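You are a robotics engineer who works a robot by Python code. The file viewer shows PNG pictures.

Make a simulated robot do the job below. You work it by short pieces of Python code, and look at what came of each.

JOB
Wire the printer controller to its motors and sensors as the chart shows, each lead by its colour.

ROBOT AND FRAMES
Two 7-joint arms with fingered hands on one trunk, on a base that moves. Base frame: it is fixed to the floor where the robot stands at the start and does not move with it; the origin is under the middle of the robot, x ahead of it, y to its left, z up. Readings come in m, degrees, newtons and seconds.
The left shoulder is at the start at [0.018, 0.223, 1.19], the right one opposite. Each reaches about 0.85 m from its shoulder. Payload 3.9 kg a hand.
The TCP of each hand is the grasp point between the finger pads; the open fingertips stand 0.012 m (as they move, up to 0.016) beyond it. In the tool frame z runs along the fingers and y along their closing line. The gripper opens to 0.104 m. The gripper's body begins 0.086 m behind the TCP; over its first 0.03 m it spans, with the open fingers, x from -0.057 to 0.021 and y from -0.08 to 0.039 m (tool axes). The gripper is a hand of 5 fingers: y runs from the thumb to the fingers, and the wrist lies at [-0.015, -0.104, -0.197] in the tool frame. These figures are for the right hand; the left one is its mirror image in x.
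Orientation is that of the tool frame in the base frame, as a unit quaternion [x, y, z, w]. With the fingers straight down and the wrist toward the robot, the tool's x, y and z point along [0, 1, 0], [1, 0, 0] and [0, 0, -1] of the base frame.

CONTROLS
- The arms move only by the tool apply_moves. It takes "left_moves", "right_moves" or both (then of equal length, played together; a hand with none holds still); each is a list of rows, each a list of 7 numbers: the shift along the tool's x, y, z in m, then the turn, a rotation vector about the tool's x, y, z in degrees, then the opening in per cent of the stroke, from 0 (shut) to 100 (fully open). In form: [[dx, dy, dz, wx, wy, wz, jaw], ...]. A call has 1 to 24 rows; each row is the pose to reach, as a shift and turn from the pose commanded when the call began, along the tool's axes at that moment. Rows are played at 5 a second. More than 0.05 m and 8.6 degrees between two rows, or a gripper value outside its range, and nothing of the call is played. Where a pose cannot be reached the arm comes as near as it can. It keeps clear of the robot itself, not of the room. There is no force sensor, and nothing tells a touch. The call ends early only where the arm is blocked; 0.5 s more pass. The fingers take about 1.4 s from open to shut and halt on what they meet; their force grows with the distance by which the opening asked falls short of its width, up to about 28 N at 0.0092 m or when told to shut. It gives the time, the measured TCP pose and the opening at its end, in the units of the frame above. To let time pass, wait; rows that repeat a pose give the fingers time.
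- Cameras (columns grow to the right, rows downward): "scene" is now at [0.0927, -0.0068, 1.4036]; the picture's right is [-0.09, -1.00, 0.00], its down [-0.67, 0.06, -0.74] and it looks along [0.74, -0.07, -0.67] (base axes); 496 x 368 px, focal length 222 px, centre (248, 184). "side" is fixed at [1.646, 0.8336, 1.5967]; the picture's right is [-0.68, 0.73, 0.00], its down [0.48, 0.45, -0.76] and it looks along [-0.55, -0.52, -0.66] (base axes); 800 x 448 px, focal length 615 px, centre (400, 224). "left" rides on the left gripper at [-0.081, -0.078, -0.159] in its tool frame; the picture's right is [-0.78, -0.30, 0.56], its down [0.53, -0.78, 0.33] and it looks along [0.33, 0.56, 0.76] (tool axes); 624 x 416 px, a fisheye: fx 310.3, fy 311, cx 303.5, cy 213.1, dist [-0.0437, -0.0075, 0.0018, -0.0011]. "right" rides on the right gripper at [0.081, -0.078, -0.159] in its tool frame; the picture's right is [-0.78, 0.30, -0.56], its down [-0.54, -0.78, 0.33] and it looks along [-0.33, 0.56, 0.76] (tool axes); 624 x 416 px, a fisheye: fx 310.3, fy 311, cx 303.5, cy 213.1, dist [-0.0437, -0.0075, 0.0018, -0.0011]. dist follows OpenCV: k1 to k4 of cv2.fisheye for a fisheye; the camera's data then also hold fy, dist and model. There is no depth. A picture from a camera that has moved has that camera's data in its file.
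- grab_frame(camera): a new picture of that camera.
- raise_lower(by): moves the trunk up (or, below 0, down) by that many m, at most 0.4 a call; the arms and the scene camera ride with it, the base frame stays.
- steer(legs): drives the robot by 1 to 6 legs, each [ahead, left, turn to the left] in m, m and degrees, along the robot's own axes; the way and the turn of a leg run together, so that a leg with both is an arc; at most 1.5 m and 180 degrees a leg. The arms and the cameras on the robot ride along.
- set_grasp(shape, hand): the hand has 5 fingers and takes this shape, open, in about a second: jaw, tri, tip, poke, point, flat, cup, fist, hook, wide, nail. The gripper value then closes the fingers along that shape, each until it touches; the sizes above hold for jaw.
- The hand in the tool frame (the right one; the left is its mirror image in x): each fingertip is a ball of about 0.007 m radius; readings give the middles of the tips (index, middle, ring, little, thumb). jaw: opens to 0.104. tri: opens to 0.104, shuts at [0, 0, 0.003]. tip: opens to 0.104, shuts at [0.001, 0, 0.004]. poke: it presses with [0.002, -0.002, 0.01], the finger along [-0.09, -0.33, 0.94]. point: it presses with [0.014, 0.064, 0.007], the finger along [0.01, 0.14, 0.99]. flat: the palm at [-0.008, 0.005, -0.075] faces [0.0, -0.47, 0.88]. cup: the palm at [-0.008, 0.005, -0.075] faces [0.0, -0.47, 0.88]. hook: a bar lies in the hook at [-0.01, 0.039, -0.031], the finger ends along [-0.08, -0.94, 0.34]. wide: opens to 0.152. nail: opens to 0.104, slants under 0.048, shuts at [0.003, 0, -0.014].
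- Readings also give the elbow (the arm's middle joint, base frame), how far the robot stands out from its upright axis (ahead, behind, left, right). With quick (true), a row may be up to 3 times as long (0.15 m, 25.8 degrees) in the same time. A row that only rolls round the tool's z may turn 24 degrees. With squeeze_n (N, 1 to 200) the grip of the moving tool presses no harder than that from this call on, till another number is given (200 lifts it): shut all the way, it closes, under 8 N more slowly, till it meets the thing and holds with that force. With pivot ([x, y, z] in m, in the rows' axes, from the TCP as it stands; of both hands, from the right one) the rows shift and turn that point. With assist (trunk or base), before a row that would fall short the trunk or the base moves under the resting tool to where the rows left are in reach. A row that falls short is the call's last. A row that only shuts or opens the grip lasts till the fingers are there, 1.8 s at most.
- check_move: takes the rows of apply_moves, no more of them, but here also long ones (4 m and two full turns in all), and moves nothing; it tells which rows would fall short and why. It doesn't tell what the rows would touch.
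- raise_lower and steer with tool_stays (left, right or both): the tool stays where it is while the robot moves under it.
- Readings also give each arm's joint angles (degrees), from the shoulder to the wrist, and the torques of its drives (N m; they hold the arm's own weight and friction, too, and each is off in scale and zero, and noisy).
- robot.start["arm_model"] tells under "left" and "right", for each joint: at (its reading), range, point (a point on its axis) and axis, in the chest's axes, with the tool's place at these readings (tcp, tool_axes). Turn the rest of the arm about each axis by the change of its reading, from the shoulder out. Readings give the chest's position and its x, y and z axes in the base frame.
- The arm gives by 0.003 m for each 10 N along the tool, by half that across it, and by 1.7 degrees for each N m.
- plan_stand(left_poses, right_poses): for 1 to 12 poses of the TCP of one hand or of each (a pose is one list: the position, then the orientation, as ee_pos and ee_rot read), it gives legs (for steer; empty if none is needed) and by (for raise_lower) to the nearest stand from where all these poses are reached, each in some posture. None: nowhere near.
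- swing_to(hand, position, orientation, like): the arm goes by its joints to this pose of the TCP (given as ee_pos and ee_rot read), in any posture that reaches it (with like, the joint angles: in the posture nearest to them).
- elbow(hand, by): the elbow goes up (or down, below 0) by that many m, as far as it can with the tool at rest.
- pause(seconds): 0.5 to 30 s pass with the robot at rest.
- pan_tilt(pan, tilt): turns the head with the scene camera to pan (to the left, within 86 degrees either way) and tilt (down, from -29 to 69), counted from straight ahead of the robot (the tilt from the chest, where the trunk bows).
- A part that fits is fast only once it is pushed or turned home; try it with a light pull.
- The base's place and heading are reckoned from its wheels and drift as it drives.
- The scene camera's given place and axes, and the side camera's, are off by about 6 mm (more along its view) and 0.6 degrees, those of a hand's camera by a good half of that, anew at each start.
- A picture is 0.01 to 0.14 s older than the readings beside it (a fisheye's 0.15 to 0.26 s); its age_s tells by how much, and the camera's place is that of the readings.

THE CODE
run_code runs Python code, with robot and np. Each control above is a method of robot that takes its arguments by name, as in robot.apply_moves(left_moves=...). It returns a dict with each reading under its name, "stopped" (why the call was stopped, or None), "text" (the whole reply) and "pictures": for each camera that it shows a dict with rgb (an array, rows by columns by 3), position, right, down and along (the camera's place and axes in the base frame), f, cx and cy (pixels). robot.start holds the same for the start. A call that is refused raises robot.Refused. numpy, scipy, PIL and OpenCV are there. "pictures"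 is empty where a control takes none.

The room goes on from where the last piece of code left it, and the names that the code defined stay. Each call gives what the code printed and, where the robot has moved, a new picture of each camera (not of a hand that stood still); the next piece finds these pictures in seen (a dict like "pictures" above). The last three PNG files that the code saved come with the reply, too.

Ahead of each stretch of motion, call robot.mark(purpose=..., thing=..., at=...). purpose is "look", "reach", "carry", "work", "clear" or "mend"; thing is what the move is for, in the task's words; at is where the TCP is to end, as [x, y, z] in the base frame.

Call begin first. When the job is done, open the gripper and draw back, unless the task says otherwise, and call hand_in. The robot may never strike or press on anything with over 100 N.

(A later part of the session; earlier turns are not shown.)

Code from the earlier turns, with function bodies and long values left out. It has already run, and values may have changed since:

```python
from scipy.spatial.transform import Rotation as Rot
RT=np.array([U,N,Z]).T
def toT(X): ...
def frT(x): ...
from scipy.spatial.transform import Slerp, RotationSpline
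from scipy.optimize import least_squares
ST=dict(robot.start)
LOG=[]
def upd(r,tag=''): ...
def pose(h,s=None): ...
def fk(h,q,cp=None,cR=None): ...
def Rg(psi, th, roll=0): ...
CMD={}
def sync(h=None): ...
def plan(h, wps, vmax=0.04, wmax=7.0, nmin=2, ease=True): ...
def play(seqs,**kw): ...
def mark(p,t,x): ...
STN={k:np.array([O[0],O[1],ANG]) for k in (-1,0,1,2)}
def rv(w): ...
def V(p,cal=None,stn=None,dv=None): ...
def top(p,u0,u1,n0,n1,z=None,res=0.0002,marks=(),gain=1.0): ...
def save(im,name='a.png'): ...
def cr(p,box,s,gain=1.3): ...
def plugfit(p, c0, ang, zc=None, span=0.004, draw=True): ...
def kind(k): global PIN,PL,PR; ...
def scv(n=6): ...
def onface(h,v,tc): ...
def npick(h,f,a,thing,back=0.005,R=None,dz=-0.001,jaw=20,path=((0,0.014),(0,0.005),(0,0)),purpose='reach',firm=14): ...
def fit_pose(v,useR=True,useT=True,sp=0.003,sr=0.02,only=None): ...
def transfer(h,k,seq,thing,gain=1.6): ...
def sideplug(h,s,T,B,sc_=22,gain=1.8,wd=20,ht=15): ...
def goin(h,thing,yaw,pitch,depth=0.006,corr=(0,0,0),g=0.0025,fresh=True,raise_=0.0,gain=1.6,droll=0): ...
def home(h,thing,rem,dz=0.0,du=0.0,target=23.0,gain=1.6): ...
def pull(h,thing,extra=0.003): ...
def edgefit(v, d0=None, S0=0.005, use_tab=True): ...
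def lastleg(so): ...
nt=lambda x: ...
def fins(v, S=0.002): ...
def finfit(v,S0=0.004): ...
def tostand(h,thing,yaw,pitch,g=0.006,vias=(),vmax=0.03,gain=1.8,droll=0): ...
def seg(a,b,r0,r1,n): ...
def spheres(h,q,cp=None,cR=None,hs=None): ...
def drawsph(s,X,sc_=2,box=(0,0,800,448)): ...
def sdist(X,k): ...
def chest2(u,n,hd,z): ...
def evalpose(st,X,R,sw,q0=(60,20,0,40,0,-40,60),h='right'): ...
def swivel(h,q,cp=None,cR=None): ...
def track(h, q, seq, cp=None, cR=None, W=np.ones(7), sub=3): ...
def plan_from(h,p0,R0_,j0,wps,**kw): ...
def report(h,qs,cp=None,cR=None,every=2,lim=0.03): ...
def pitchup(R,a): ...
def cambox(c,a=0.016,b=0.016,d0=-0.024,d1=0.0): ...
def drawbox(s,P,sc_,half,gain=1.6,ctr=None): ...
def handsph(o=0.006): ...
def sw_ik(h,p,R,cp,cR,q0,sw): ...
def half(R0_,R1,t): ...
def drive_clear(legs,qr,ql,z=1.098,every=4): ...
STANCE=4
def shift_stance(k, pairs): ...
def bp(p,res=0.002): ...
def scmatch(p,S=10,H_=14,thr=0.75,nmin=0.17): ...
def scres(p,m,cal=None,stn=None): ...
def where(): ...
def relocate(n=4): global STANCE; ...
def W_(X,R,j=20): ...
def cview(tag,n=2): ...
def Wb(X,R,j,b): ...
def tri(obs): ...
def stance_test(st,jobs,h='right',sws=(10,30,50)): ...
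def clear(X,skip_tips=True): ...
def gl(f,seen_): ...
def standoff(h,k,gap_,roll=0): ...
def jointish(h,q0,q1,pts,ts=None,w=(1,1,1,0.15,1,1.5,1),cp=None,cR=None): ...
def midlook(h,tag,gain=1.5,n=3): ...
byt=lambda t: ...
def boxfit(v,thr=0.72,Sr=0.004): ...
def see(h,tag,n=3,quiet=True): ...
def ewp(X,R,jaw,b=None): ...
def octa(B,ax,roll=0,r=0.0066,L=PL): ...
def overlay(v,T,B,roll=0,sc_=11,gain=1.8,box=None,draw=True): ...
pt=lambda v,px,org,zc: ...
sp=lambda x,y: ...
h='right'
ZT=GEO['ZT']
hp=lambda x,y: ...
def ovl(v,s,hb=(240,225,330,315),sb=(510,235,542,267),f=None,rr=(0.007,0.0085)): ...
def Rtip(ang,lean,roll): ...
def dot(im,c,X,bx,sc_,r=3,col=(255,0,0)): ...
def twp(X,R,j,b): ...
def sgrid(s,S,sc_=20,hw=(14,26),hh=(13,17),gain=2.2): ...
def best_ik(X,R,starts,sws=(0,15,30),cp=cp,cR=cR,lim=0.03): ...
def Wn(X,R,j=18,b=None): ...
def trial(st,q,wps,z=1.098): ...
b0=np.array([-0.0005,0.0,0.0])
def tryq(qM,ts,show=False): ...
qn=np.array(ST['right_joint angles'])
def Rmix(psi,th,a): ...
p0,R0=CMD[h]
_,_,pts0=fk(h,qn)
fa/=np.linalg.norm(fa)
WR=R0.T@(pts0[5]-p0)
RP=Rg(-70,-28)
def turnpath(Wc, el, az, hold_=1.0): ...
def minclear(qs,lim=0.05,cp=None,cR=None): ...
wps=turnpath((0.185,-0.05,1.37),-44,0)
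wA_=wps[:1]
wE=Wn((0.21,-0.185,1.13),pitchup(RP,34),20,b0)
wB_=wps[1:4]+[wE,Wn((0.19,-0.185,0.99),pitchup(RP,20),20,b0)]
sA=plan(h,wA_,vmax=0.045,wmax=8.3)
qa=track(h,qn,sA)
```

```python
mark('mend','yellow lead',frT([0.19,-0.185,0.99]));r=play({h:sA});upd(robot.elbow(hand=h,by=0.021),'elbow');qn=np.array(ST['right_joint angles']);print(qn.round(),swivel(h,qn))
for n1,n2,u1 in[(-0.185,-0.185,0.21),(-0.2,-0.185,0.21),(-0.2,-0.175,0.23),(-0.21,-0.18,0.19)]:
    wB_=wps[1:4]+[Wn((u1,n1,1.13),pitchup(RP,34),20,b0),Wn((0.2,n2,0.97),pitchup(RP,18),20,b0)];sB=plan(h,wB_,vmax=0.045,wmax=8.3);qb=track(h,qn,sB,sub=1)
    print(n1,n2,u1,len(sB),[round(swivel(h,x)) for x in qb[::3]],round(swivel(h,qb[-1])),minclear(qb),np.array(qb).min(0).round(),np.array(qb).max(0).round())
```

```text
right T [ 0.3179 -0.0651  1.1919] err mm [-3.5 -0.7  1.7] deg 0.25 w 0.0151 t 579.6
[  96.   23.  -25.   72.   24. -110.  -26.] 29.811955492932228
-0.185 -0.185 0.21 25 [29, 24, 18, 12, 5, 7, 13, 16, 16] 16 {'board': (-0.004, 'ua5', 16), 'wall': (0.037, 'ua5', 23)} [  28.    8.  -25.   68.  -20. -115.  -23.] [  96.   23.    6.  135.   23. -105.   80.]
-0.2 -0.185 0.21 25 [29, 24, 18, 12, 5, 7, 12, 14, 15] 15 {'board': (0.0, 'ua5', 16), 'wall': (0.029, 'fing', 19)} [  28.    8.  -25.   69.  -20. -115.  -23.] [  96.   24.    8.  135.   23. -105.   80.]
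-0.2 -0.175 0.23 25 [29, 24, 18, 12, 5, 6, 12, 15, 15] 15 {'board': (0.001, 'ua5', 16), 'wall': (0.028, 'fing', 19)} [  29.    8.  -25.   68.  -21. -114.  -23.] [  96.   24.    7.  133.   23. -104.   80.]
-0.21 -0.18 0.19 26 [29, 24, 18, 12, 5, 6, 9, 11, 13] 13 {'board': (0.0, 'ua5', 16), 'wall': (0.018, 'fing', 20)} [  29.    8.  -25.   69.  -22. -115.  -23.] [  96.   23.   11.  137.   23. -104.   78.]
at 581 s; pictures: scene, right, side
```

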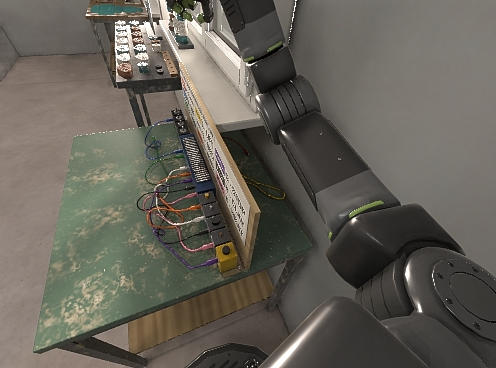

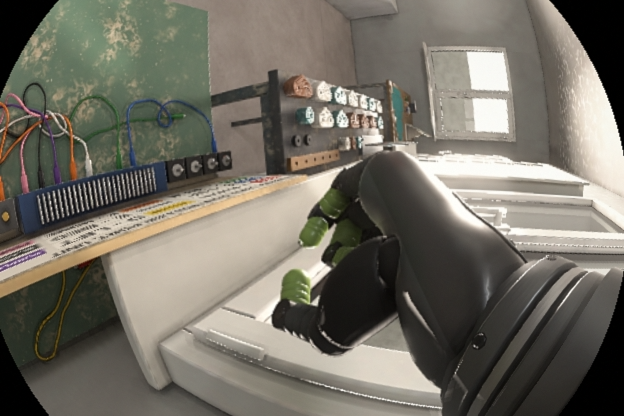

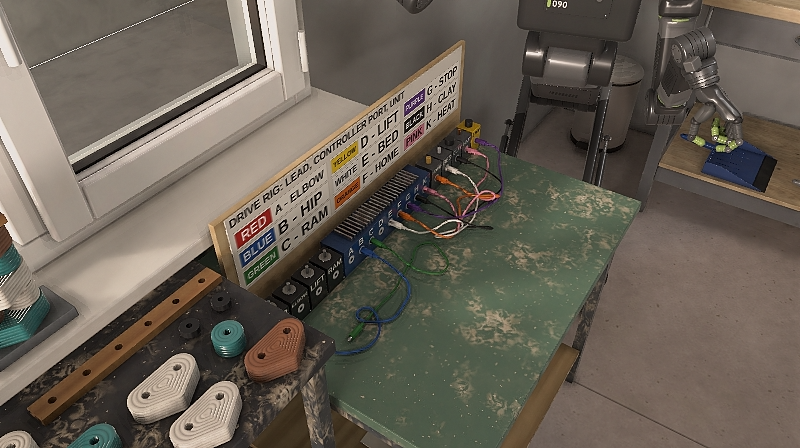

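```python
opts=[]
for Wc2,via in[((0.14,-0.125,1.39),(0.24,-0.2,1.215,32)),((0.12,-0.14,1.39),(0.22,-0.205,1.22,34)),((0.12,-0.14,1.39),(0.2,-0.205,1.2,30))]:
    t1=turnpath((0.18,-0.07,1.375),-44,0);t2=turnpath(tuple((np.array(Wc2)+[0.18,-0.07,1.375])/2),-41,0);t3=turnpath(Wc2,-38,0)
    wB_=[t1[1],t2[2],t3[3],Wn(via[:3],pitchup(RP,via[3]),20,b0),Wn((0.2,-0.195,1.08),pitchup(RP,27),20,b0),Wn((0.2,-0.185,0.97),pitchup(RP,18),20,b0)];sB=plan(h,wB_,vmax=0.045,wmax=8.3);qb=track(h,qn,sB,sub=1);opts.append(sB)
    print(len(sB),[round(swivel(h,x)) for x in qb[::3]],round(swivel(h,qb[-1])),minclear(qb),np.array(qb).min(0).round(),np.array(qb).max(0).round())
v=cview('peek',5);save(top(v,0.05,0.45,-0.29,-0.07,z=ZT+0.005,res=0.0004,gain=2.6),'a.png')
```

```text
26 [29, 24, 17, 10, 1, 2, 10, 12, 14] 14 {'frame': (0.034, 'idx', 15), 'board': (0.022, 'fa3', 25), 'wall': (0.028, 'fing', 18)} [  28.   15.  -25.   72.  -20. -115.  -23.] [  97.   24.    8.  134.   23. -104.   78.]
26 [29, 24, 17, 9, 1, 1, 9, 12, 13] 13 {'frame': (0.038, 'idx', 14), 'board': (0.021, 'fa3', 25), 'wall': (0.023, 'fing', 18)} [  28.   17.  -25.   71.  -21. -115.  -23.] [  97.   24.    8.  134.   23. -104.   78.]
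25 [29, 23, 17, 9, 0, 2, 8, 9, 9] 9 {'frame': (0.039, 'idx', 14), 'board': (0.015, 'fa3', 24), 'wall': (0.022, 'fing', 18)} [  29.   14.  -25.   71.  -23. -115.  -23.] [  97.   23.    9.  134.   23. -103.   75.]
at 581 s; pictures: a.png
```

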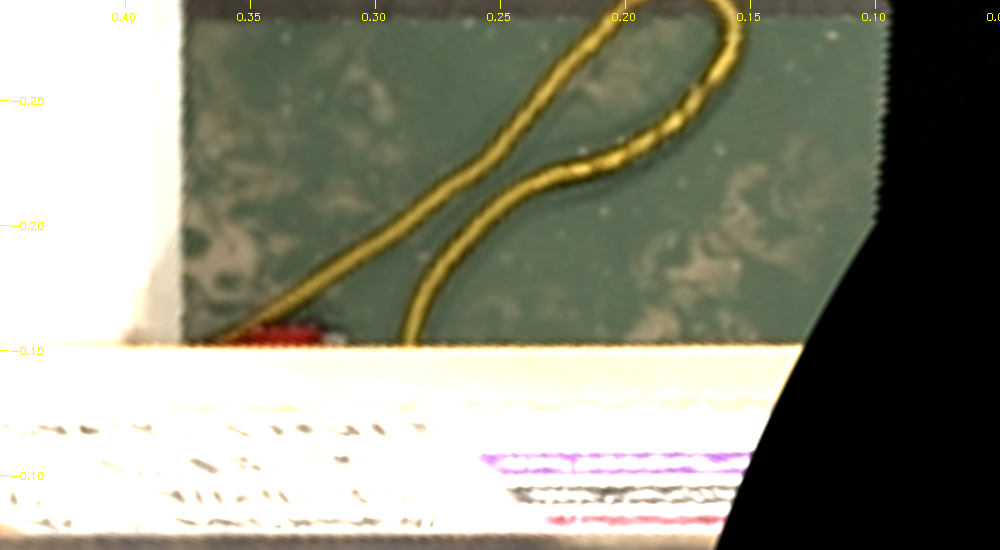

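```python
sB=opts[0];mark('mend','yellow lead',sB[-1][0]);r=play({h:sB});print(np.round(ST['right_joint angles']),swivel(h,np.array(ST['right_joint angles'])))
v=cview('chan2',8);print(V(v)['position']);save(cr(v,(0,0,624,416),2.2,1.6),'a.png');save(top(v,0.1,0.65,-0.30,-0.07,z=ZT+0.005,res=0.0004,gain=2.4),'b.png')
```

```text
STOPPED stopped in row 7 (right hand): the arm was blocked; the commanded pose is now the measured one
 right T [ 0.2723 -0.1716  1.2313] err mm [0. 0. 0.] deg 0.0 w 0.0198 t 585.6
[  79.   37.  -12.  108.    5. -115.   86.] 27.042484133676222
[ 0.1519 -0.1156  1.373 ]
at 586 s; pictures: scene, right, side, a.png, b.png
```

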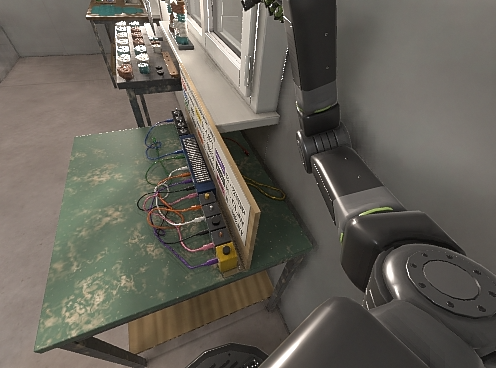

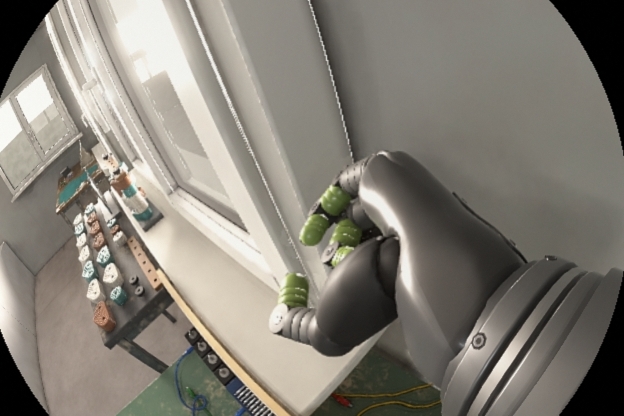

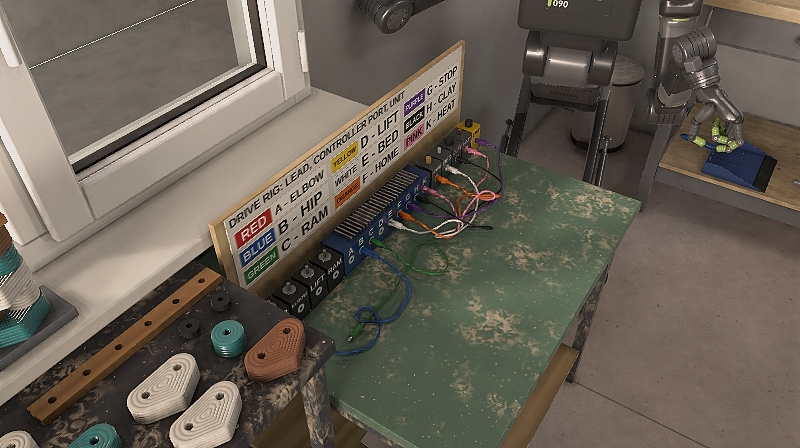

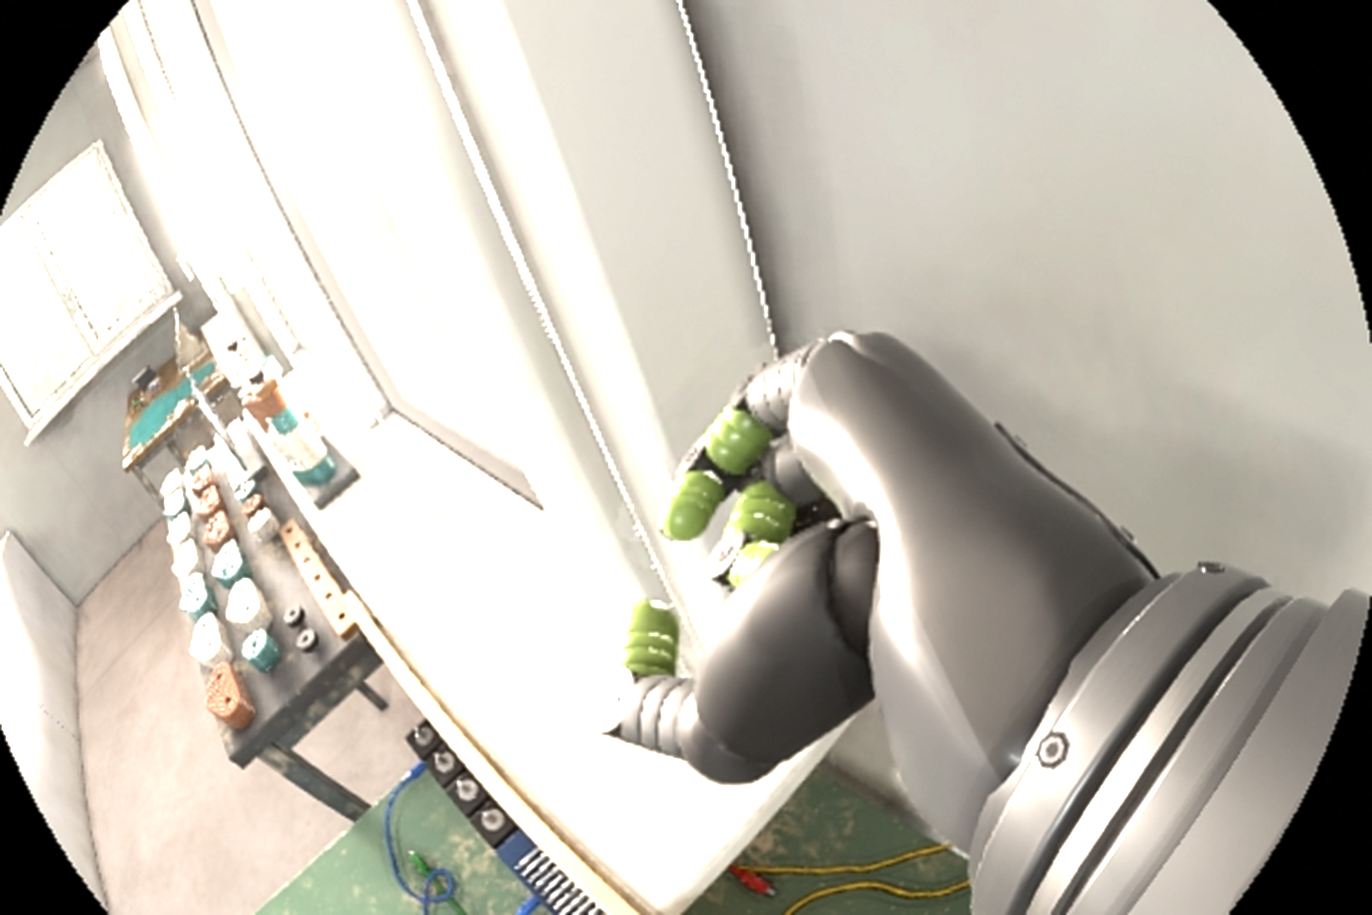

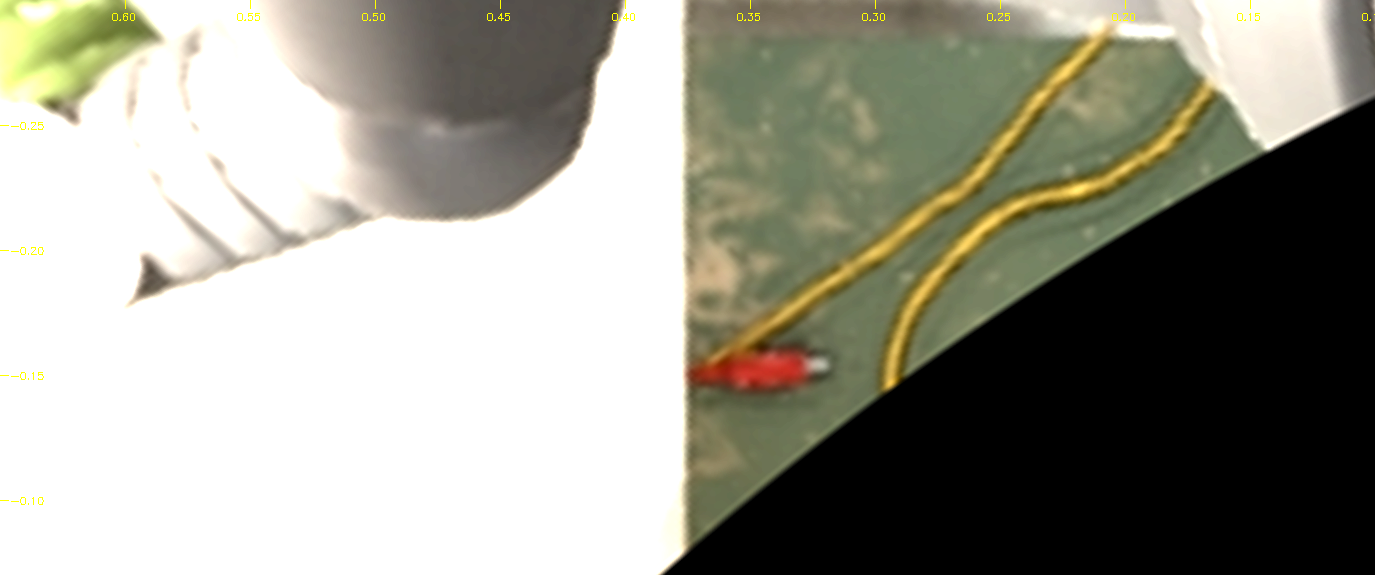

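```python
print(LOG[-1][1]['text'][:1500])
qn=np.array(ST['right_joint angles']);print(toT(ST['right_elbow']),clear(spheres(h,qn)))
print(LOG[-2][1]['right_joint angles'],toT(LOG[-2][1]['right_elbow']),LOG[-2][1]['right_joint torques'],ST['right_joint torques'])
sc=scv(4);print(where());m=scmatch(sc,S=8);r_=least_squares(lambda x:scres(sc,m,None,x),STN[STANCE],x_scale=.001,loss='soft_l1');print('stance shift',(r_.x-STN[STANCE])*1000)
```

```text
time_s: 585.6
left_ee_pos: [0.4018, 0.5536, 0.8346]
left_ee_rot: [-0.062, 0.982, 0.009, 0.179]
left_gripper_width: 0.0223
left_shape: nail
left_fingertips: [[-0.0017, 0.018, -0.0136], [0.0093, -0.0042, -0.0471], [0.0243, -0.0068, -0.055], [0.0375, -0.0085, -0.0625], [-0.0017, -0.0192, -0.0156]]
left_joint angles: [9.0, 6.9, 6.2, 143.6, -24.1, -114.3, 61.7]
left_joint torques: [6.83, 1.82, 0.82, 4.97, -0.32, 0.63, -0.17]
left_elbow: [0.1567, 0.378, 0.773]
right_ee_pos: [0.8448, -0.0813, 1.2313]
right_ee_rot: [0.847, 0.252, 0.464, -0.063]
right_gripper_width: 0.0198
right_shape: nail
right_fingertips: [[0.0029, 0.0169, -0.0123], [-0.0077, -0.0041, -0.0463], [-0.0244, -0.0066, -0.0563], [-0.0361, -0.0091, -0.0622], [0.0018, -0.0177, -0.0151]]
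right_joint angles: [78.9, 37.4, -12.2, 108.5, 5.3, -115.1, 86.2]
right_joint torques: [12.35, 4.86, 3.69, 0.91, -0.36, 1.0, -0.12]
right_elbow: [0.6138, -0.1771, 1.0373]
right joints allow a turn about the tool's z of: [0.0, -270.0]
trunk travel left (down, up): [-0.217, 0.174]
robot x, y, heading: [0.1818, 0.1047, 20.8]
stands out: [0.553, 0.408, 0.401, 0.494]
chest position: [0.1859, 0.1078, 1.1009]
chest axes: [[0.9263, 0.3603, -0.1106], [-0.3626, 0.9319, -0.0008], [0.1028, 0.0409, 0.9939]]
head pan, tilt: [-38.0, 42.0]
stopped in row 7 (right hand): the arm was blocked; the commanded pose is now the measured one
[ 0.0333 -0.2452  1.0373] {'table': (0.283, 'ua5'), 'wall': (-0.006, 'ua5'), 'board': (0.095, 'ua3'), 'sill': (0.221, 'ua5'), 'frame': (0.054, 'idx'), 'boxes': (0.246, 'ua4'), 'neigh': (0.588, 'idx')}
[96.1, 24.0, -11.8, 77.7, 16.7, -115.4, 59.2] [ 0.0584 -0.1699  1.1147] [15.96, 0.0, 2.17, 2.64, -0.17, 1.0, -0.14] [12.35, 4.86, 3.69, 0.91, -0.36, 1.0, -0.12]
(np.float64(-0.37), np.float64(0.076), np.float64(15.4))
stance shift [-0.0582 -0.0431  0.0179]
at 586 s; pictures: none, as the robot has not moved
```

```python
sync();p0,R0=CMD[h]
w1=(p0+RT@np.array([-0.005,0.025,0.035]),pitchup(R0,13),20);s1=plan(h,[w1],vmax=0.02,wmax=6);q1=track(h,qn,s1)
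for x in q1: print(x.round(),round(swivel(h,x)),clear(spheres(h,x))['wall'],clear(spheres(h,x))['frame'])
down=[Wn((0.225,-0.178,1.15),pitchup(RP,39),20,b0),Wn((0.205,-0.185,1.03),pitchup(RP,27),20,b0),Wn((0.205,-0.187,0.90),pitchup(RP,14),20,b0)]
for sw in(8,12,16,20):
    q_,e=sw_ik(h,w1[0],w1[1],None,None,q1[-1],sw);sB=plan_from(h,*w1,down,vmax=0.035,wmax=6);qb=track(h,q_,sB,sub=1)
    print(sw,'dz',round(fk(h,q_)[2][3][2]-fk(h,q1[-1])[2][3][2],4),len(sB),[round(swivel(h,x)) for x in qb[::3]],minclear([q_]+qb),np.array(qb).min(0).round(),np.array(qb).max(0).round())
```

```text
[  79.   37.  -12.  109.    5. -114.   87.] 27 (-0.005, 'ua5') (0.055, 'idx')
[  78.   37.  -13.  111.    3. -113.   88.] 28 (-0.003, 'ua5') (0.059, 'idx')
[  78.   36.  -13.  113.    1. -110.   90.] 29 (-0.001, 'ua5') (0.064, 'idx')
[  78.   36.  -14.  114.    0. -109.   91.] 30 (0.001, 'ua5') (0.067, 'idx')
[  77.   36.  -14.  114.   -1. -108.   91.] 30 (0.002, 'ua5') (0.069, 'idx')
8 dz -0.026 14 [9, 11, 12, 13, 13] {'board': (0.012, 'wrist', 14), 'wall': (0.041, 'fing', 11)} [  19.   15.    0.  116.  -22. -105.   72.] [ 73.  20.   9. 134. -18. -96.  82.]
12 dz -0.0234 14 [13, 16, 17, 18, 18] {'board': (0.012, 'wrist', 14), 'wall': (0.027, 'ua5', 13)} [  19.   20.   -2.  116.  -20. -106.   76.] [ 73.  24.   6. 134. -15. -97.  86.]
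16 dz -0.0199 14 [17, 20, 22, 23, 23] {'board': (0.012, 'wrist', 14), 'wall': (0.005, 'ua5', 11)} [  18.   24.   -5.  116.  -17. -107.   79.] [ 73.  28.   4. 134. -12. -98.  90.]
20 dz -0.0153 14 [21, 25, 27, 28, 29] {'wall': (-0.017, 'ua5', 11), 'board': (0.012, 'wrist', 14)} [  18.   29.   -7.  116.  -14. -108.   83.] [  73.   32.    2.  134.   -9. -100.   95.]
at 586 s; pictures: none, as the robot has not moved
```

```python
mark('mend','yellow lead',w1[0]);r=play({h:s1});print(np.round(ST['right_joint angles']))
upd(robot.elbow(hand=h,by=-0.026),'elbow');qn=np.array(ST['right_joint angles']);print(qn.round(),swivel(h,qn),ST['stopped']);sync()
RP=Rg(-65,-28)
down=[Wn((0.225,-0.18,1.15),pitchup(RP,39),20,b0),Wn((0.205,-0.19,1.03),pitchup(RP,27),20,b0),Wn((0.2,-0.193,0.90),pitchup(RP,14),20,b0),Wn((0.2,-0.193,0.80),pitchup(RP,5),20,b0)]
sB=plan(h,down,vmax=0.035,wmax=6);qb=track(h,qn,sB,sub=1);print(len(sB),[round(swivel(h,x)) for x in qb[::3]],minclear([qn]+qb),np.array(qb).min(0).round(),np.array(qb).max(0).round())
```

```text
right T [ 0.267  -0.1464  1.2659] err mm [-0.2  0.2 -0.4] deg 0.15 w 0.0198 t 587.8
[  78.   36.  -14.  114.   -1. -108.   91.]
[  75.   23.   -4.  114.  -13. -106.   77.] 14.264521550716493 None
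16 [15, 18, 19, 21, 22, 22] {'board': (0.014, 'wrist', 14), 'wall': (0.006, 'ua5', 10)} [  10.   20.   -3.  116.  -14. -106.   77.] [ 72.  27.   9. 134. -12. -87.  86.]
at 589 s; pictures: scene, right, side
```

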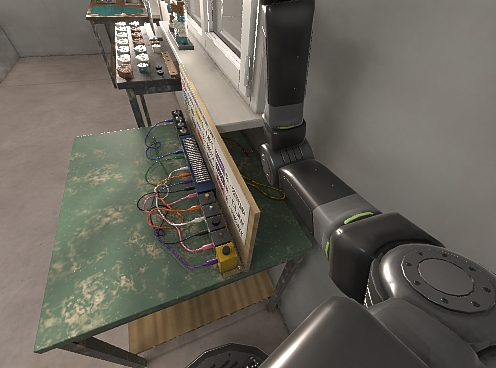

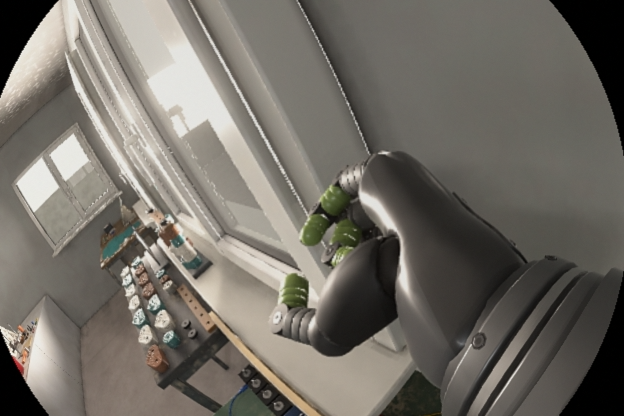

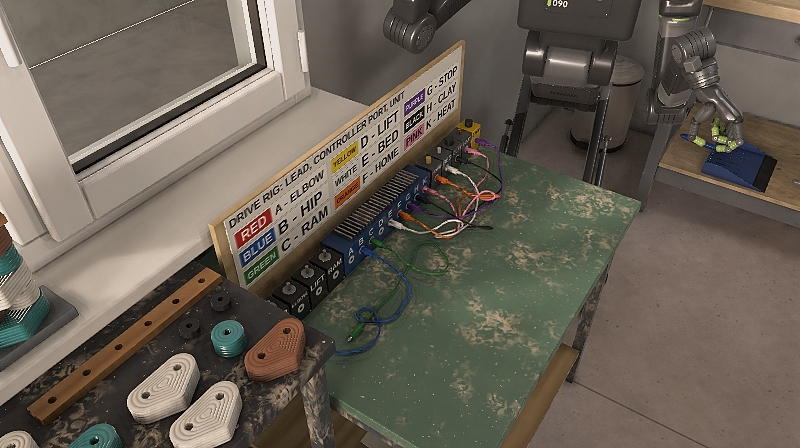

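```python
opts=[]
for psi,n_,u_ in[(-70,-0.18,0.2),(-75,-0.185,0.2),(-70,-0.17,0.22),(-75,-0.18,0.17),(-80,-0.19,0.2)]:
    RP=Rg(psi,-28);down=[Wn((0.23,(n_-0.15)/2,1.16),pitchup(RP,39),20,b0),Wn((u_+0.005,n_,1.05),pitchup(RP,27),20,b0),Wn((u_,n_,0.96),pitchup(RP,17),20,b0)]
    sB=plan(h,down,vmax=0.035,wmax=6);qb=track(h,qn,sB,sub=1);opts.append(sB);print(psi,n_,u_,len(sB),[round(swivel(h,x)) for x in qb[::3]],minclear([qn]+qb),np.array(qb).min(0).round(),np.array(qb).max(0).round())
```

```text
-70 -0.18 0.2 12 [15, 19, 20, 21] {'board': (0.028, 'fa3', 12), 'wall': (0.017, 'ua5', 11)} [  27.   24.   -4.  116.  -20. -108.   78.] [  73.   26.    3.  133.  -14. -106.   86.]
-75 -0.185 0.2 12 [15, 20, 20, 20] {'board': (0.023, 'fa3', 12), 'wall': (0.022, 'ua5', 12)} [  28.   23.   -5.  115.  -24. -111.   79.] [  73.   25.    2.  132.  -15. -107.   89.]
-70 -0.17 0.22 12 [15, 20, 20, 21] {'board': (0.02, 'fa3', 12), 'wall': (0.024, 'ua5', 11)} [  30.   23.   -4.  116.  -21. -107.   78.] [  73.   25.    1.  129.  -14. -105.   87.]
-75 -0.18 0.17 12 [15, 20, 21, 21] {'board': (0.019, 'fa3', 12), 'wall': (0.022, 'ua5', 11)} [  25.   22.   -5.  115.  -24. -115.   79.] [  73.   25.    1.  138.  -15. -107.   88.]
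-80 -0.19 0.2 12 [15, 20, 20, 20] {'board': (0.018, 'fa3', 12), 'wall': (0.028, 'ua5', 11)} [  30.   22.   -6.  115.  -27. -113.   79.] [  73.   24.    1.  130.  -15. -107.   91.]
at 589 s; pictures: none, as the robot has not moved
```

```python
RP=Rg(-71,-28);down=[Wn((0.23,-0.163,1.16),pitchup(RP,40),20,b0),Wn((0.215,-0.177,1.05),pitchup(RP,28),20,b0),Wn((0.205,-0.178,0.96),pitchup(RP,17),20,b0)]
sB=plan(h,down,vmax=0.033,wmax=6);qb=track(h,qn,sB,sub=1);mc=minclear([qn]+qb);print(mc,np.array(qb).min(0).round())
assert min(x[0] for x in mc.values())>0.017 and np.array(qb)[:,5].min()>-110
mark('mend','yellow lead',sB[-1][0]);r=play({h:sB});qn=np.array(ST['right_joint angles']);print(qn.round(),swivel(h,qn))
v=cview('chan3',8);print(V(v)['position']);save(cr(v,(0,0,624,416),2.2,1.6),'a.png');save(top(v,0.1,0.65,-0.30,-0.07,z=ZT+0.005,res=0.0004,gain=2.4),'b.png')
```

```text
{'board': (0.025, 'fa3', 12), 'wall': (0.019, 'ua5', 12)} [  28.   23.   -4.  116.  -21. -107.   78.]
 right T [ 0.2133 -0.1764  0.9487] err mm [-0.3  0.7  0.4] deg 0.36 w 0.0198 t 591.5
[  28.   22.    3.  130.  -18. -106.   86.] 19.719804622617083
[ 0.1314 -0.1047  1.1065]
at 592 s; pictures: scene, right, side, a.png, b.png
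```

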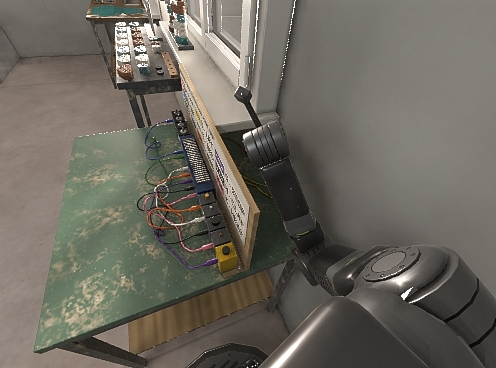

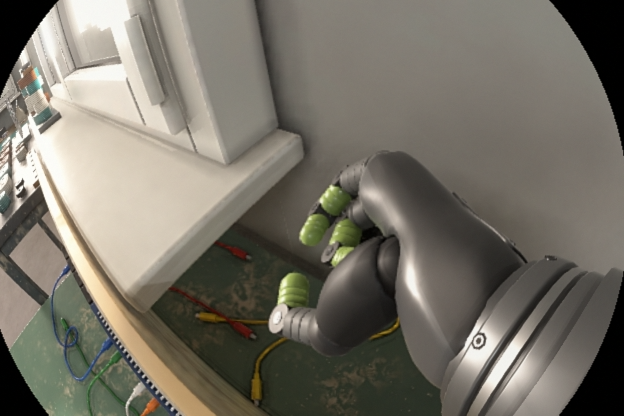

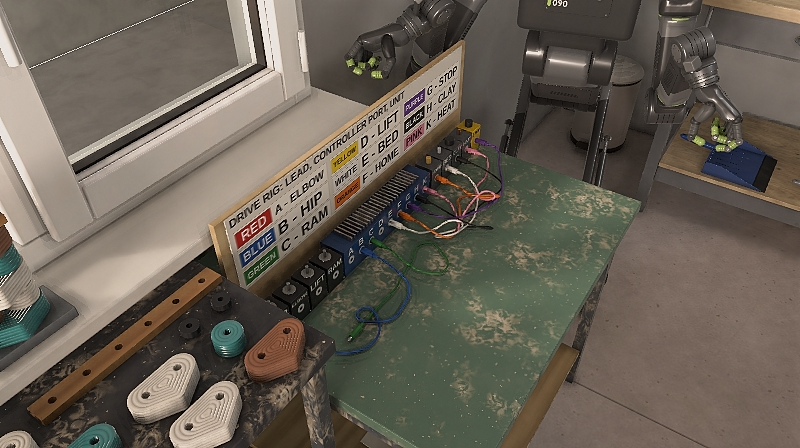

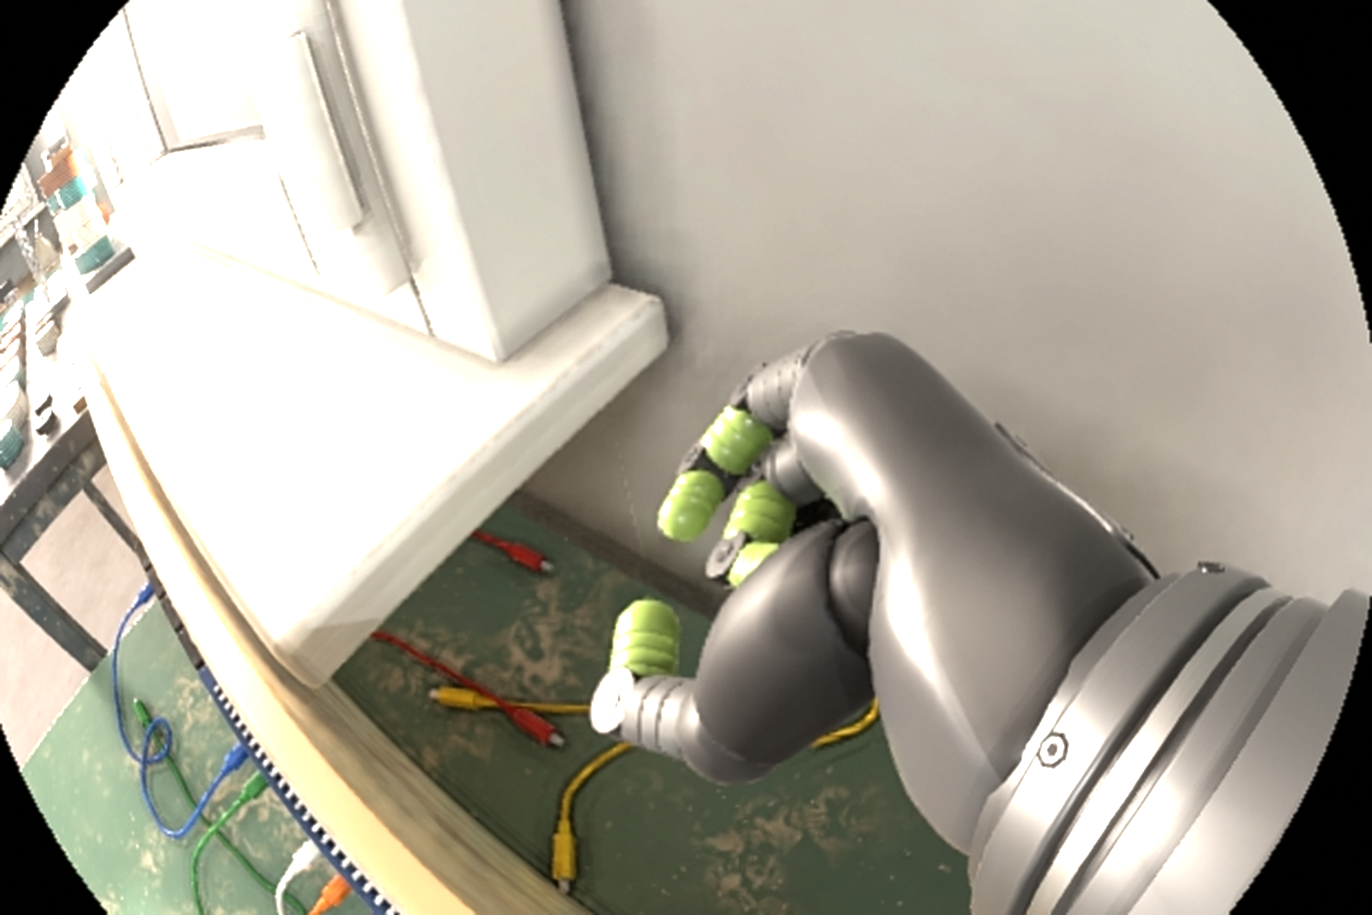

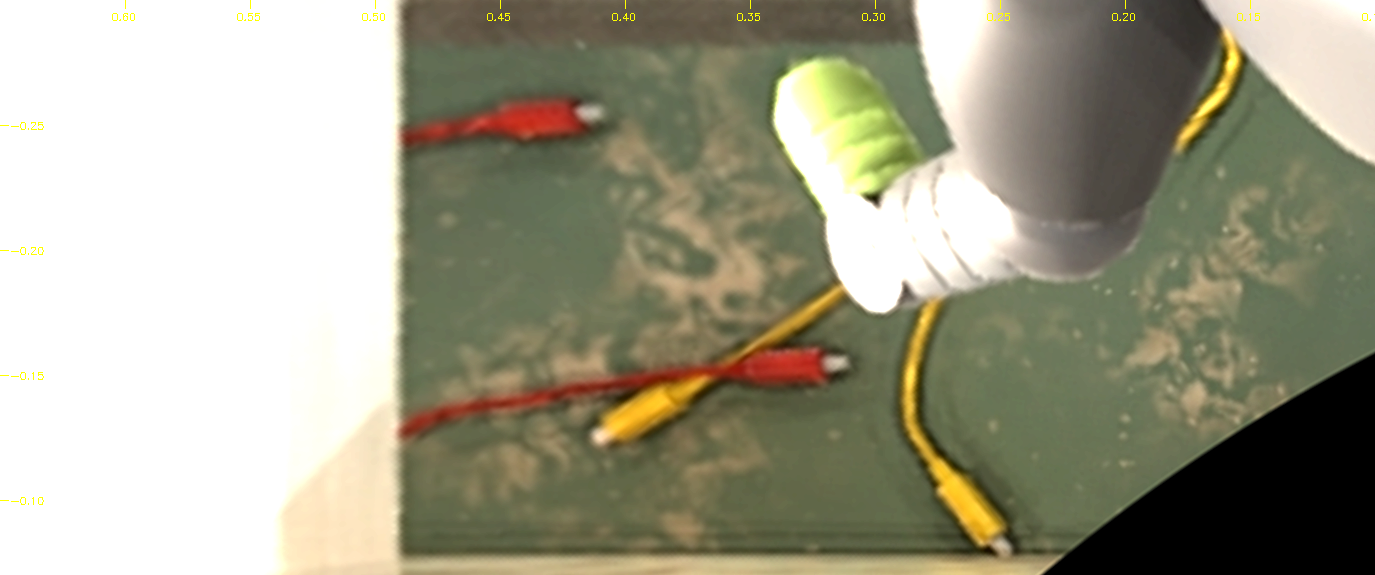

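```python
kind('barrel');fb=plugfit(v,(0.262,-0.095),125);save(fb[2],'a.png')
Gy=np.array([0.2655,-0.100,ZT+0.006])
def inY(psi,lean):
    RYb=Rg(psi,-lean)
    return [Wn((0.215,-0.168,0.88),pitchup(Rg(-50,-27),9),20,b0),Wn((0.24,-0.14,0.80),pitchup(Rg(-18,-26),3),20,b0),Wn((0.26,-0.115,ZT+0.036),Rg(psi-4,-lean),20,b0),Wn(Gy+[0,-0.003,0.014],RYb,20,b0),Wn(Gy,RYb,20,b0)]
p_,R_=pose(h)
for psi,lean in[(10,26),(15,25),(18,22)]:
  for sw in(0,6):
    q_,e=sw_ik(h,p_,R_,None,None,qn,sw);sq=plan(h,inY(psi,lean));qb=track(h,q_,sq,sub=1)
    print(psi,lean,sw,len(sq),[round(swivel(h,x)) for x in qb[::3]],round(swivel(h,qb[-1])),minclear([q_]+qb),np.array(qb).min(0).round(),np.array(qb).max(0).round(),clear(spheres(h,qb[-1]))['board'])
```

```text
plug [ 0.261  -0.0968  0.7048] pin 130.1 score 0.48
10 26 0 15 [1, 5, 12, 18, 23] 23 {'board': (-0.009, 'fa2', 0), 'wall': (-0.0, 'ua5', 12), 'table': (0.026, 'fing', 15), 'boxes': (0.042, 'idx', 15)} [ 17.   6.   8.  79. -27. -98.  -0.] [ 28.  26.  18. 129.  47. -66.  67.] (0.011, 'idx')
10 26 6 15 [7, 11, 18, 25, 29] 29 {'board': (0.001, 'fa3', 0), 'wall': (-0.022, 'ua5', 12), 'table': (0.026, 'fing', 15), 'boxes': (0.042, 'idx', 15)} [  16.   11.    3.   79.  -24. -100.    3.] [ 27.  30.  15. 129.  51. -63.  72.] (0.011, 'idx')
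15 25 0 16 [1, 5, 11, 18, 24, 24] 24 {'board': (-0.009, 'fa2', 0), 'wall': (-0.006, 'ua5', 13), 'table': (0.027, 'fing', 16), 'boxes': (0.039, 'idx', 16)} [ 17.   6.   6.  76. -27. -98.  -6.] [ 29.  27.  18. 129.  50. -67.  67.] (0.008, 'idx')
15 25 6 16 [7, 11, 18, 24, 30, 30] 30 {'board': (0.001, 'fa3', 0), 'wall': (-0.027, 'ua5', 13), 'table': (0.027, 'fing', 16), 'boxes': (0.039, 'idx', 16)} [  16.   11.    2.   76.  -24. -100.   -3.] [ 27.  31.  15. 129.  54. -64.  72.] (0.008, 'idx')
18 22 0 16 [1, 5, 12, 19, 25, 25] 25 {'board': (-0.009, 'fa2', 0), 'wall': (-0.009, 'ua5', 13), 'table': (0.03, 'fing', 16), 'boxes': (0.037, 'idx', 16)} [ 17.   6.   5.  76. -27. -98.  -8.] [ 28.  28.  18. 129.  50. -68.  67.] (0.006, 'idx')
18 22 6 16 [7, 11, 18, 25, 31, 31] 31 {'board': (0.001, 'fa3', 0), 'wall': (-0.029, 'ua5', 13), 'table': (0.03, 'fing', 16), 'boxes': (0.037, 'idx', 16)} [  16.   11.   -0.   76.  -24. -100.   -5.] [ 28.  32.  15. 129.  54. -65.  72.] (0.006, 'idx')
at 592 s; pictures: a.png
```

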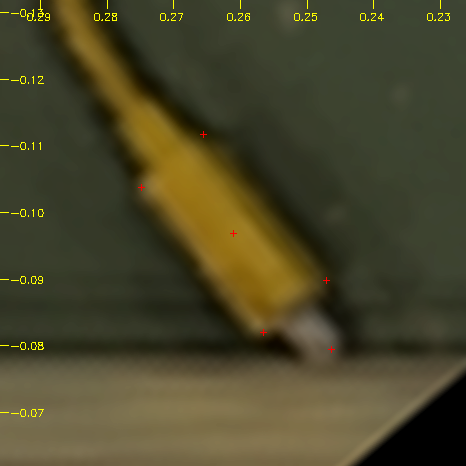

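```python
RYb=Rg(11,-26)
for X1,psi1 in[((0.255,-0.165,0.79),-50),((0.265,-0.158,0.78),-42),((0.27,-0.15,0.775),-35)]:
    w1=[Wn((0.225,-0.175,0.87),pitchup(Rg((psi1-71)/2,-28),8),20,b0),Wn(X1,Rg(psi1,-27),20,b0)];s1=plan(h,w1,vmax=0.033,wmax=6);q1=track(h,qn,s1,sub=1)
    print(psi1,len(s1),round(swivel(h,q1[-1])),minclear(q1),np.array(q1).min(0).round())
    w2=[Wn((0.266,-0.118,ZT+0.045),Rg(-2,-26),20,b0),Wn(Gy+[0,-0.004,0.022],RYb,20,b0),Wn(Gy,RYb,20,b0)]
    for sw in(0,6):
        q_,e=sw_ik(h,*s1[-1][:2],None,None,q1[-1],sw);s2=plan_from(h,*s1[-1],w2,vmax=0.03,wmax=7);qb=track(h,q_,s2,sub=1)
        print('    ',sw,len(s2),round(swivel(h,qb[-1])),minclear([q_]+qb))
```

```text
-50 8 26 {'wall': (-0.002, 'ua5', 6), 'board': (0.002, 'cam', 7)} [  18.   23.    2.  107.  -17. -104.   75.]
     0 12 18 {'wall': (0.018, 'ua5', 10), 'board': (0.002, 'cam', 0), 'boxes': (0.041, 'idx', 12), 'table': (0.026, 'fing', 12)}
     6 12 24 {'wall': (-0.001, 'ua5', 10), 'board': (0.002, 'cam', 0), 'boxes': (0.041, 'idx', 12), 'table': (0.026, 'fing', 12)}
-42 8 29 {'wall': (-0.013, 'ua5', 5), 'board': (0.003, 'cam', 7)} [  17.   23.    2.  103.  -16. -104.   69.]
     0 11 16 {'wall': (0.024, 'wrist', 9), 'board': (0.003, 'cam', 0), 'boxes': (0.041, 'idx', 11), 'table': (0.026, 'fing', 11)}
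     6 11 22 {'wall': (0.007, 'ua5', 9), 'board': (0.003, 'cam', 0), 'boxes': (0.041, 'idx', 11), 'table': (0.026, 'fing', 11)}
-35 9 31 {'wall': (-0.022, 'ua5', 6), 'board': (0.003, 'cam', 8)} [  16.   23.    2.  101.  -16. -104.   63.]
     0 10 13 {'board': (0.003, 'cam', 0), 'wall': (0.024, 'wrist', 8), 'boxes': (0.041, 'idx', 10), 'table': (0.026, 'fing', 10)}
     6 10 19 {'board': (0.003, 'cam', 0), 'wall': (0.014, 'ua5', 8), 'boxes': (0.041, 'idx', 10), 'table': (0.026, 'fing', 10)}
at 592 s; pictures: none, as the robot has not moved
```

```python
Gy=np.array([0.2615,-0.098,ZT+0.006]);p_,R_=pose(h)
def sim(q,p0R0,wps,**kw):
    s=plan_from(h,p0R0[0],p0R0[1],20,wps,**kw);qs=track(h,q,s,sub=1);a=np.array(qs);print('  rows',len(s),'sw',[round(swivel(h,x)) for x in qs[::3]],round(swivel(h,qs[-1])),minclear([q]+qs,0.035),'q4max',a[:,3].max().round(),'q6',a[:,5].min().round(),a[:,5].max().round(),'end',a[-1].round());return s,qs
for sw0 in(9,14):
    q_,e=sw_ik(h,p_,R_,None,None,qn,sw0);print(sw0)
    w1=[Wn((0.225,-0.183,0.87),pitchup(Rg(-56,-28),8),20,b0),Wn((0.265,-0.162,0.775),Rg(-36,-27),20,b0)];s1,q1=sim(q_,(p_,R_),w1,vmax=0.033,wmax=6)
q_,e=sw_ik(h,*s1[-1][:2],None,None,q1[-1],5)
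w2=[Wn((0.266,-0.122,ZT+0.045),Rg(-2,-26),20,b0),Wn(Gy+[0,-0.004,0.022],RYb,20,b0),Wn(Gy,RYb,20,b0)];s2,q2=sim(q_,s1[-1],w2,vmax=0.03,wmax=7)
print('out')
w3=[Wn((0.262,-0.125,0.725),Rg(5,-20),0,b0),Wn((0.25,-0.17,0.80),pitchup(Rg(-5,-10),20),0,b0),Wn((0.235,-0.185,0.93),pitchup(Rg(-8,-8),50),0,b0),Wn((0.22,-0.185,1.1),pitchup(Rg(-8,-8),75),0,b0),Wn((0.2,-0.18,1.35),pitchup(Rg(-5,-8),88),0,b0),Wn((0.19,-0.15,1.58),pitchup(Rg(0,-8),92),0,b0),Wn((0.2,0.04,1.61),pitchup(Rg(0,-15),92),0,b0)]
s3,q3=sim(q2[-1],s2[-1],w3,vmax=0.04,wmax=7);report(h,q3,every=3)
```

```text
9
  rows 9 sw [9, 14, 19] 20 {'board': (0.006, 'fa3', 0), 'wall': (0.013, 'ua5', 9)} q4max 129.0 q6 -101.0 -74.0 end [ 19.  22.  10. 102.  10. -74.  55.]
14
  rows 9 sw [14, 19, 24] 25 {'board': (0.013, 'cam', 9), 'wall': (-0.006, 'ua5', 9)} q4max 129.0 q6 -102.0 -74.0 end [ 18.  26.   7. 102.  12. -74.  59.]
  rows 10 sw [6, 12, 17, 18] 18 {'board': (0.008, 'idx', 10), 'wall': (0.019, 'ua5', 8), 'table': (0.026, 'fing', 10)} q4max 102.0 q6 -75.0 -68.0 end [ 25.  21.  11.  79.  45. -68.  -3.]
out
  rows 33 sw [18, 21, 19, 17, 14, 12, 10, 10, 8, 11, 23] 26 {'table': (0.026, 'fing', 0), 'wall': (-0.021, 'ua5', 22), 'board': (0.008, 'idx', 0), 'sill': (0.03, 'idx', 8)} q4max 131.0 q6 -71.0 -33.0 end [113.  12. -20.  79.   4. -54.  20.]
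  0 [ 0.26 -0.1   0.7 ] [25, 22, 11, 81, 42, -69, 0] sw 18 el [-0.12 -0.22  0.82] {'wall': (0.021, 'ua5'), 'board': (0.011, 'cam')}
  3 [ 0.26 -0.15  0.75] [17, 23, 14, 100, 27, -67, 11] sw 21 el [-0.16 -0.23  0.81] {'wall': (0.004, 'ua5'), 'board': (0.013, 'cam')}
  6 [ 0.25 -0.18  0.82] [10, 20, 19, 114, 17, -56, 14] sw 19 el [-0.2  -0.23  0.79] {'wall': (0.009, 'ua5'), 'board': (0.013, 'cam')}
  9 [ 0.25 -0.19  0.92] [7, 17, 24, 123, 17, -41, 14] sw 17 el [-0.22 -0.22  0.79] {'wall': (0.017, 'ua5'), 'board': (0.018, 'cam')}
  12 [ 0.24 -0.19  1.04] [11, 17, 26, 128, 17, -33, 14] sw 14 el [-0.19 -0.22  0.79] {'wall': (0.02, 'ua5')}
  15 [ 0.23 -0.18  1.15] [24, 23, 26, 131, 17, -38, 15] sw 12 el [-0.13 -0.23  0.82] {'wall': (0.009, 'ua5')}
  18 [ 0.22 -0.18  1.27] [43, 31, 21, 129, 17, -48, 17] sw 10 el [-0.04 -0.24  0.89] {'wall': (-0.006, 'ua5')}
  21 [ 0.21 -0.18  1.39] [67, 38, 10, 120, 19, -56, 18] sw 10 el [ 0.01 -0.26  0.99] {'wall': (-0.021, 'ua5')}
  24 [ 0.21 -0.17  1.51] [93, 38, -4, 104, 21, -59, 14] sw 8 el [ 0.04 -0.25  1.1 ] {'wall': (-0.01, 'ua5')}
  27 [ 0.21 -0.11  1.6 ] [110, 29, -13, 88, 18, -58, 11] sw 11 el [ 0.04 -0.2   1.19] {}
  30 [0.21 0.   1.61] [113, 16, -19, 82, 7, -55, 18] sw 23 el [ 0.04 -0.13  1.2 ] {}
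  32 [0.21 0.04 1.61] [113, 12, -20, 79, 4, -54, 20] sw 26 el [ 0.04 -0.11  1.21] {}
at 592 s; pictures: none, as the robot has not moved
```

```python
def Rr(psi,lean,roll=0):
    R=Rg(psi,-lean);x0=RT@np.array([-np.sin(np.radians(psi)),np.cos(np.radians(psi)),0]);Q=rv(x0*np.radians(roll))
    return (Q if roll==0 or ((Q@R[:,1])[2]<R[2,1])==(roll>0) else Q.T)@R     # roll>0: thumb up
Pc=np.array([0.274,-0.184,ZT+0.006])
for sw0 in(10,14,19.7):
    q_,e=sw_ik(h,p_,R_,None,None,qn,sw0);print(sw0,round(fk(h,q_)[2][3][2]-fk(h,qn)[2][3][2],4))
    w1=[Wn((0.22,-0.186,0.87),pitchup(Rg(-67,-27),8),18,b0),Wn((0.262,-0.19,0.76),Rr(-60,25,2),18,b0),Wn(Pc+[-0.002,-0.002,0.025],Rr(-56,24,2),18,b0),Wn(Pc,Rr(-56,24,2),18,b0)];s1,q1=sim(q_,(p_,R_),w1,vmax=0.033,wmax=6)
    w2=[Wn((0.23,-0.21,ZT+0.006),Rr(-68,24,2),0,b0),Wn((0.1,-0.213,ZT+0.006),Rr(-78,24,2),0,b0)];s2,q2=sim(q1[-1],s1[-1],w2,vmax=0.02)
    w3=[Wn((0.11,-0.205,ZT+0.03),Rr(-75,25,2),20,b0),Wn((0.185,-0.18,ZT+0.025),Rr(-65,28,4),20,b0),Wn((0.187,-0.18,ZT+0.006),Rr(-65,28,4),20,b0)];s3,q3=sim(q2[-1],s2[-1],w3,vmax=0.03)
```

```text
10 -0.0119
  rows 11 sw [10, 12, 13, 15] 15 {'board': (0.006, 'wrist', 5), 'wall': (0.029, 'fing', 8), 'table': (0.028, 'fing', 11)} q4max 129.0 q6 -102.0 -73.0 end [ 21.  16.   8.  91.  -9. -73.  73.]
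  rows 12 sw [15, 12, 11, 9] 9 {'table': (0.028, 'fing', 0), 'wall': (0.015, 'fing', 5), 'board': (0.008, 'wrist', 11)} q4max 121.0 q6 -87.0 -74.0 end [ -4.   5.  12. 121. -26. -87.  88.]
  rows 7 sw [9, 11, 12] 12 {'table': (0.023, 'fing', 7), 'wall': (0.021, 'fing', 0), 'board': (0.006, 'wrist', 2)} q4max 124.0 q6 -89.0 -78.0 end [  7.  10.  11. 109. -15. -78.  82.]
14 -0.0079
  rows 11 sw [14, 16, 17, 19] 19 {'board': (0.006, 'wrist', 5), 'wall': (0.029, 'fing', 8), 'table': (0.028, 'fing', 11)} q4max 129.0 q6 -103.0 -73.0 end [ 20.  19.   5.  91.  -8. -73.  76.]
  rows 12 sw [19, 17, 15, 14] 14 {'table': (0.028, 'fing', 0), 'wall': (0.015, 'fing', 5), 'board': (0.008, 'wrist', 11)} q4max 121.0 q6 -88.0 -74.0 end [ -5.   9.  10. 121. -24. -88.  92.]
  rows 7 sw [14, 16, 16] 16 {'table': (0.023, 'fing', 7), 'wall': (0.021, 'fing', 0), 'board': (0.006, 'wrist', 2)} q4max 124.0 q6 -90.0 -79.0 end [  6.  13.   8. 109. -14. -79.  86.]
19.7 -0.0
  rows 11 sw [20, 21, 23, 25] 25 {'wall': (0.009, 'ua5', 9), 'board': (0.007, 'wrist', 5), 'table': (0.028, 'fing', 11)} q4max 129.0 q6 -105.0 -74.0 end [ 20.  23.   1.  91.  -5. -74.  80.]
  rows 12 sw [25, 23, 21, 20] 20 {'table': (0.028, 'fing', 0), 'wall': (0.014, 'ua5', 0), 'board': (0.008, 'wrist', 11)} q4max 121.0 q6 -91.0 -75.0 end [ -5.  14.   7. 121. -21. -91.  97.]
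  rows 7 sw [21, 22, 22] 22 {'table': (0.023, 'fing', 7), 'wall': (0.013, 'ua5', 4), 'board': (0.006, 'wrist', 2)} q4max 124.0 q6 -92.0 -80.0 end [  5.  18.   4. 109. -11. -80.  91.]
at 592 s; pictures: none, as the robot has not moved
```

```python
mark('mend','yellow cord',frT(Pc))
upd(robot.elbow(hand=h,by=-0.012),'elbow');qn=np.array(ST['right_joint angles']);print(qn.round(),swivel(h,qn),ST['stopped']);sync()
w1=[Wn((0.22,-0.186,0.87),pitchup(Rr(-66,27,4),8),18,b0),Wn((0.255,-0.19,0.77),Rr(-60,25,5),18,b0),Wn(Pc+[-0.006,-0.004,0.028],Rr(-57,24,5),18,b0)];s1,q1=sim(qn,CMD[h],w1,vmax=0.033,wmax=6)
mc=minclear(q1);assert min(x[0] for x in mc.values())>0.011
r=play({h:s1});v=cview('cordhover',6);save(cr(v,(0,0,624,416),2.2,1.6),'a.png');save(top(v,0.15,0.5,-0.30,-0.07,z=ZT+0.002,res=0.00028,gain=2.2),'b.png')
```

```text
[  28.   17.    6.  130.  -22. -104.   80.] 13.45924058690958 None
  rows 10 sw [13, 13, 15, 17] 17 {'board': (0.014, 'fa3', 0), 'wall': (0.026, 'fing', 8)} q4max 129.0 q6 -104.0 -80.0 end [ 22.  18.   8.  95.  -5. -80.  72.]
 right T [ 0.2701 -0.1881  0.7187] err mm [-0.8 -2.5 -0.3] deg 0.34 w 0.0189 t 594.6
at 595 s; pictures: scene, right, side, a.png, b.png
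```

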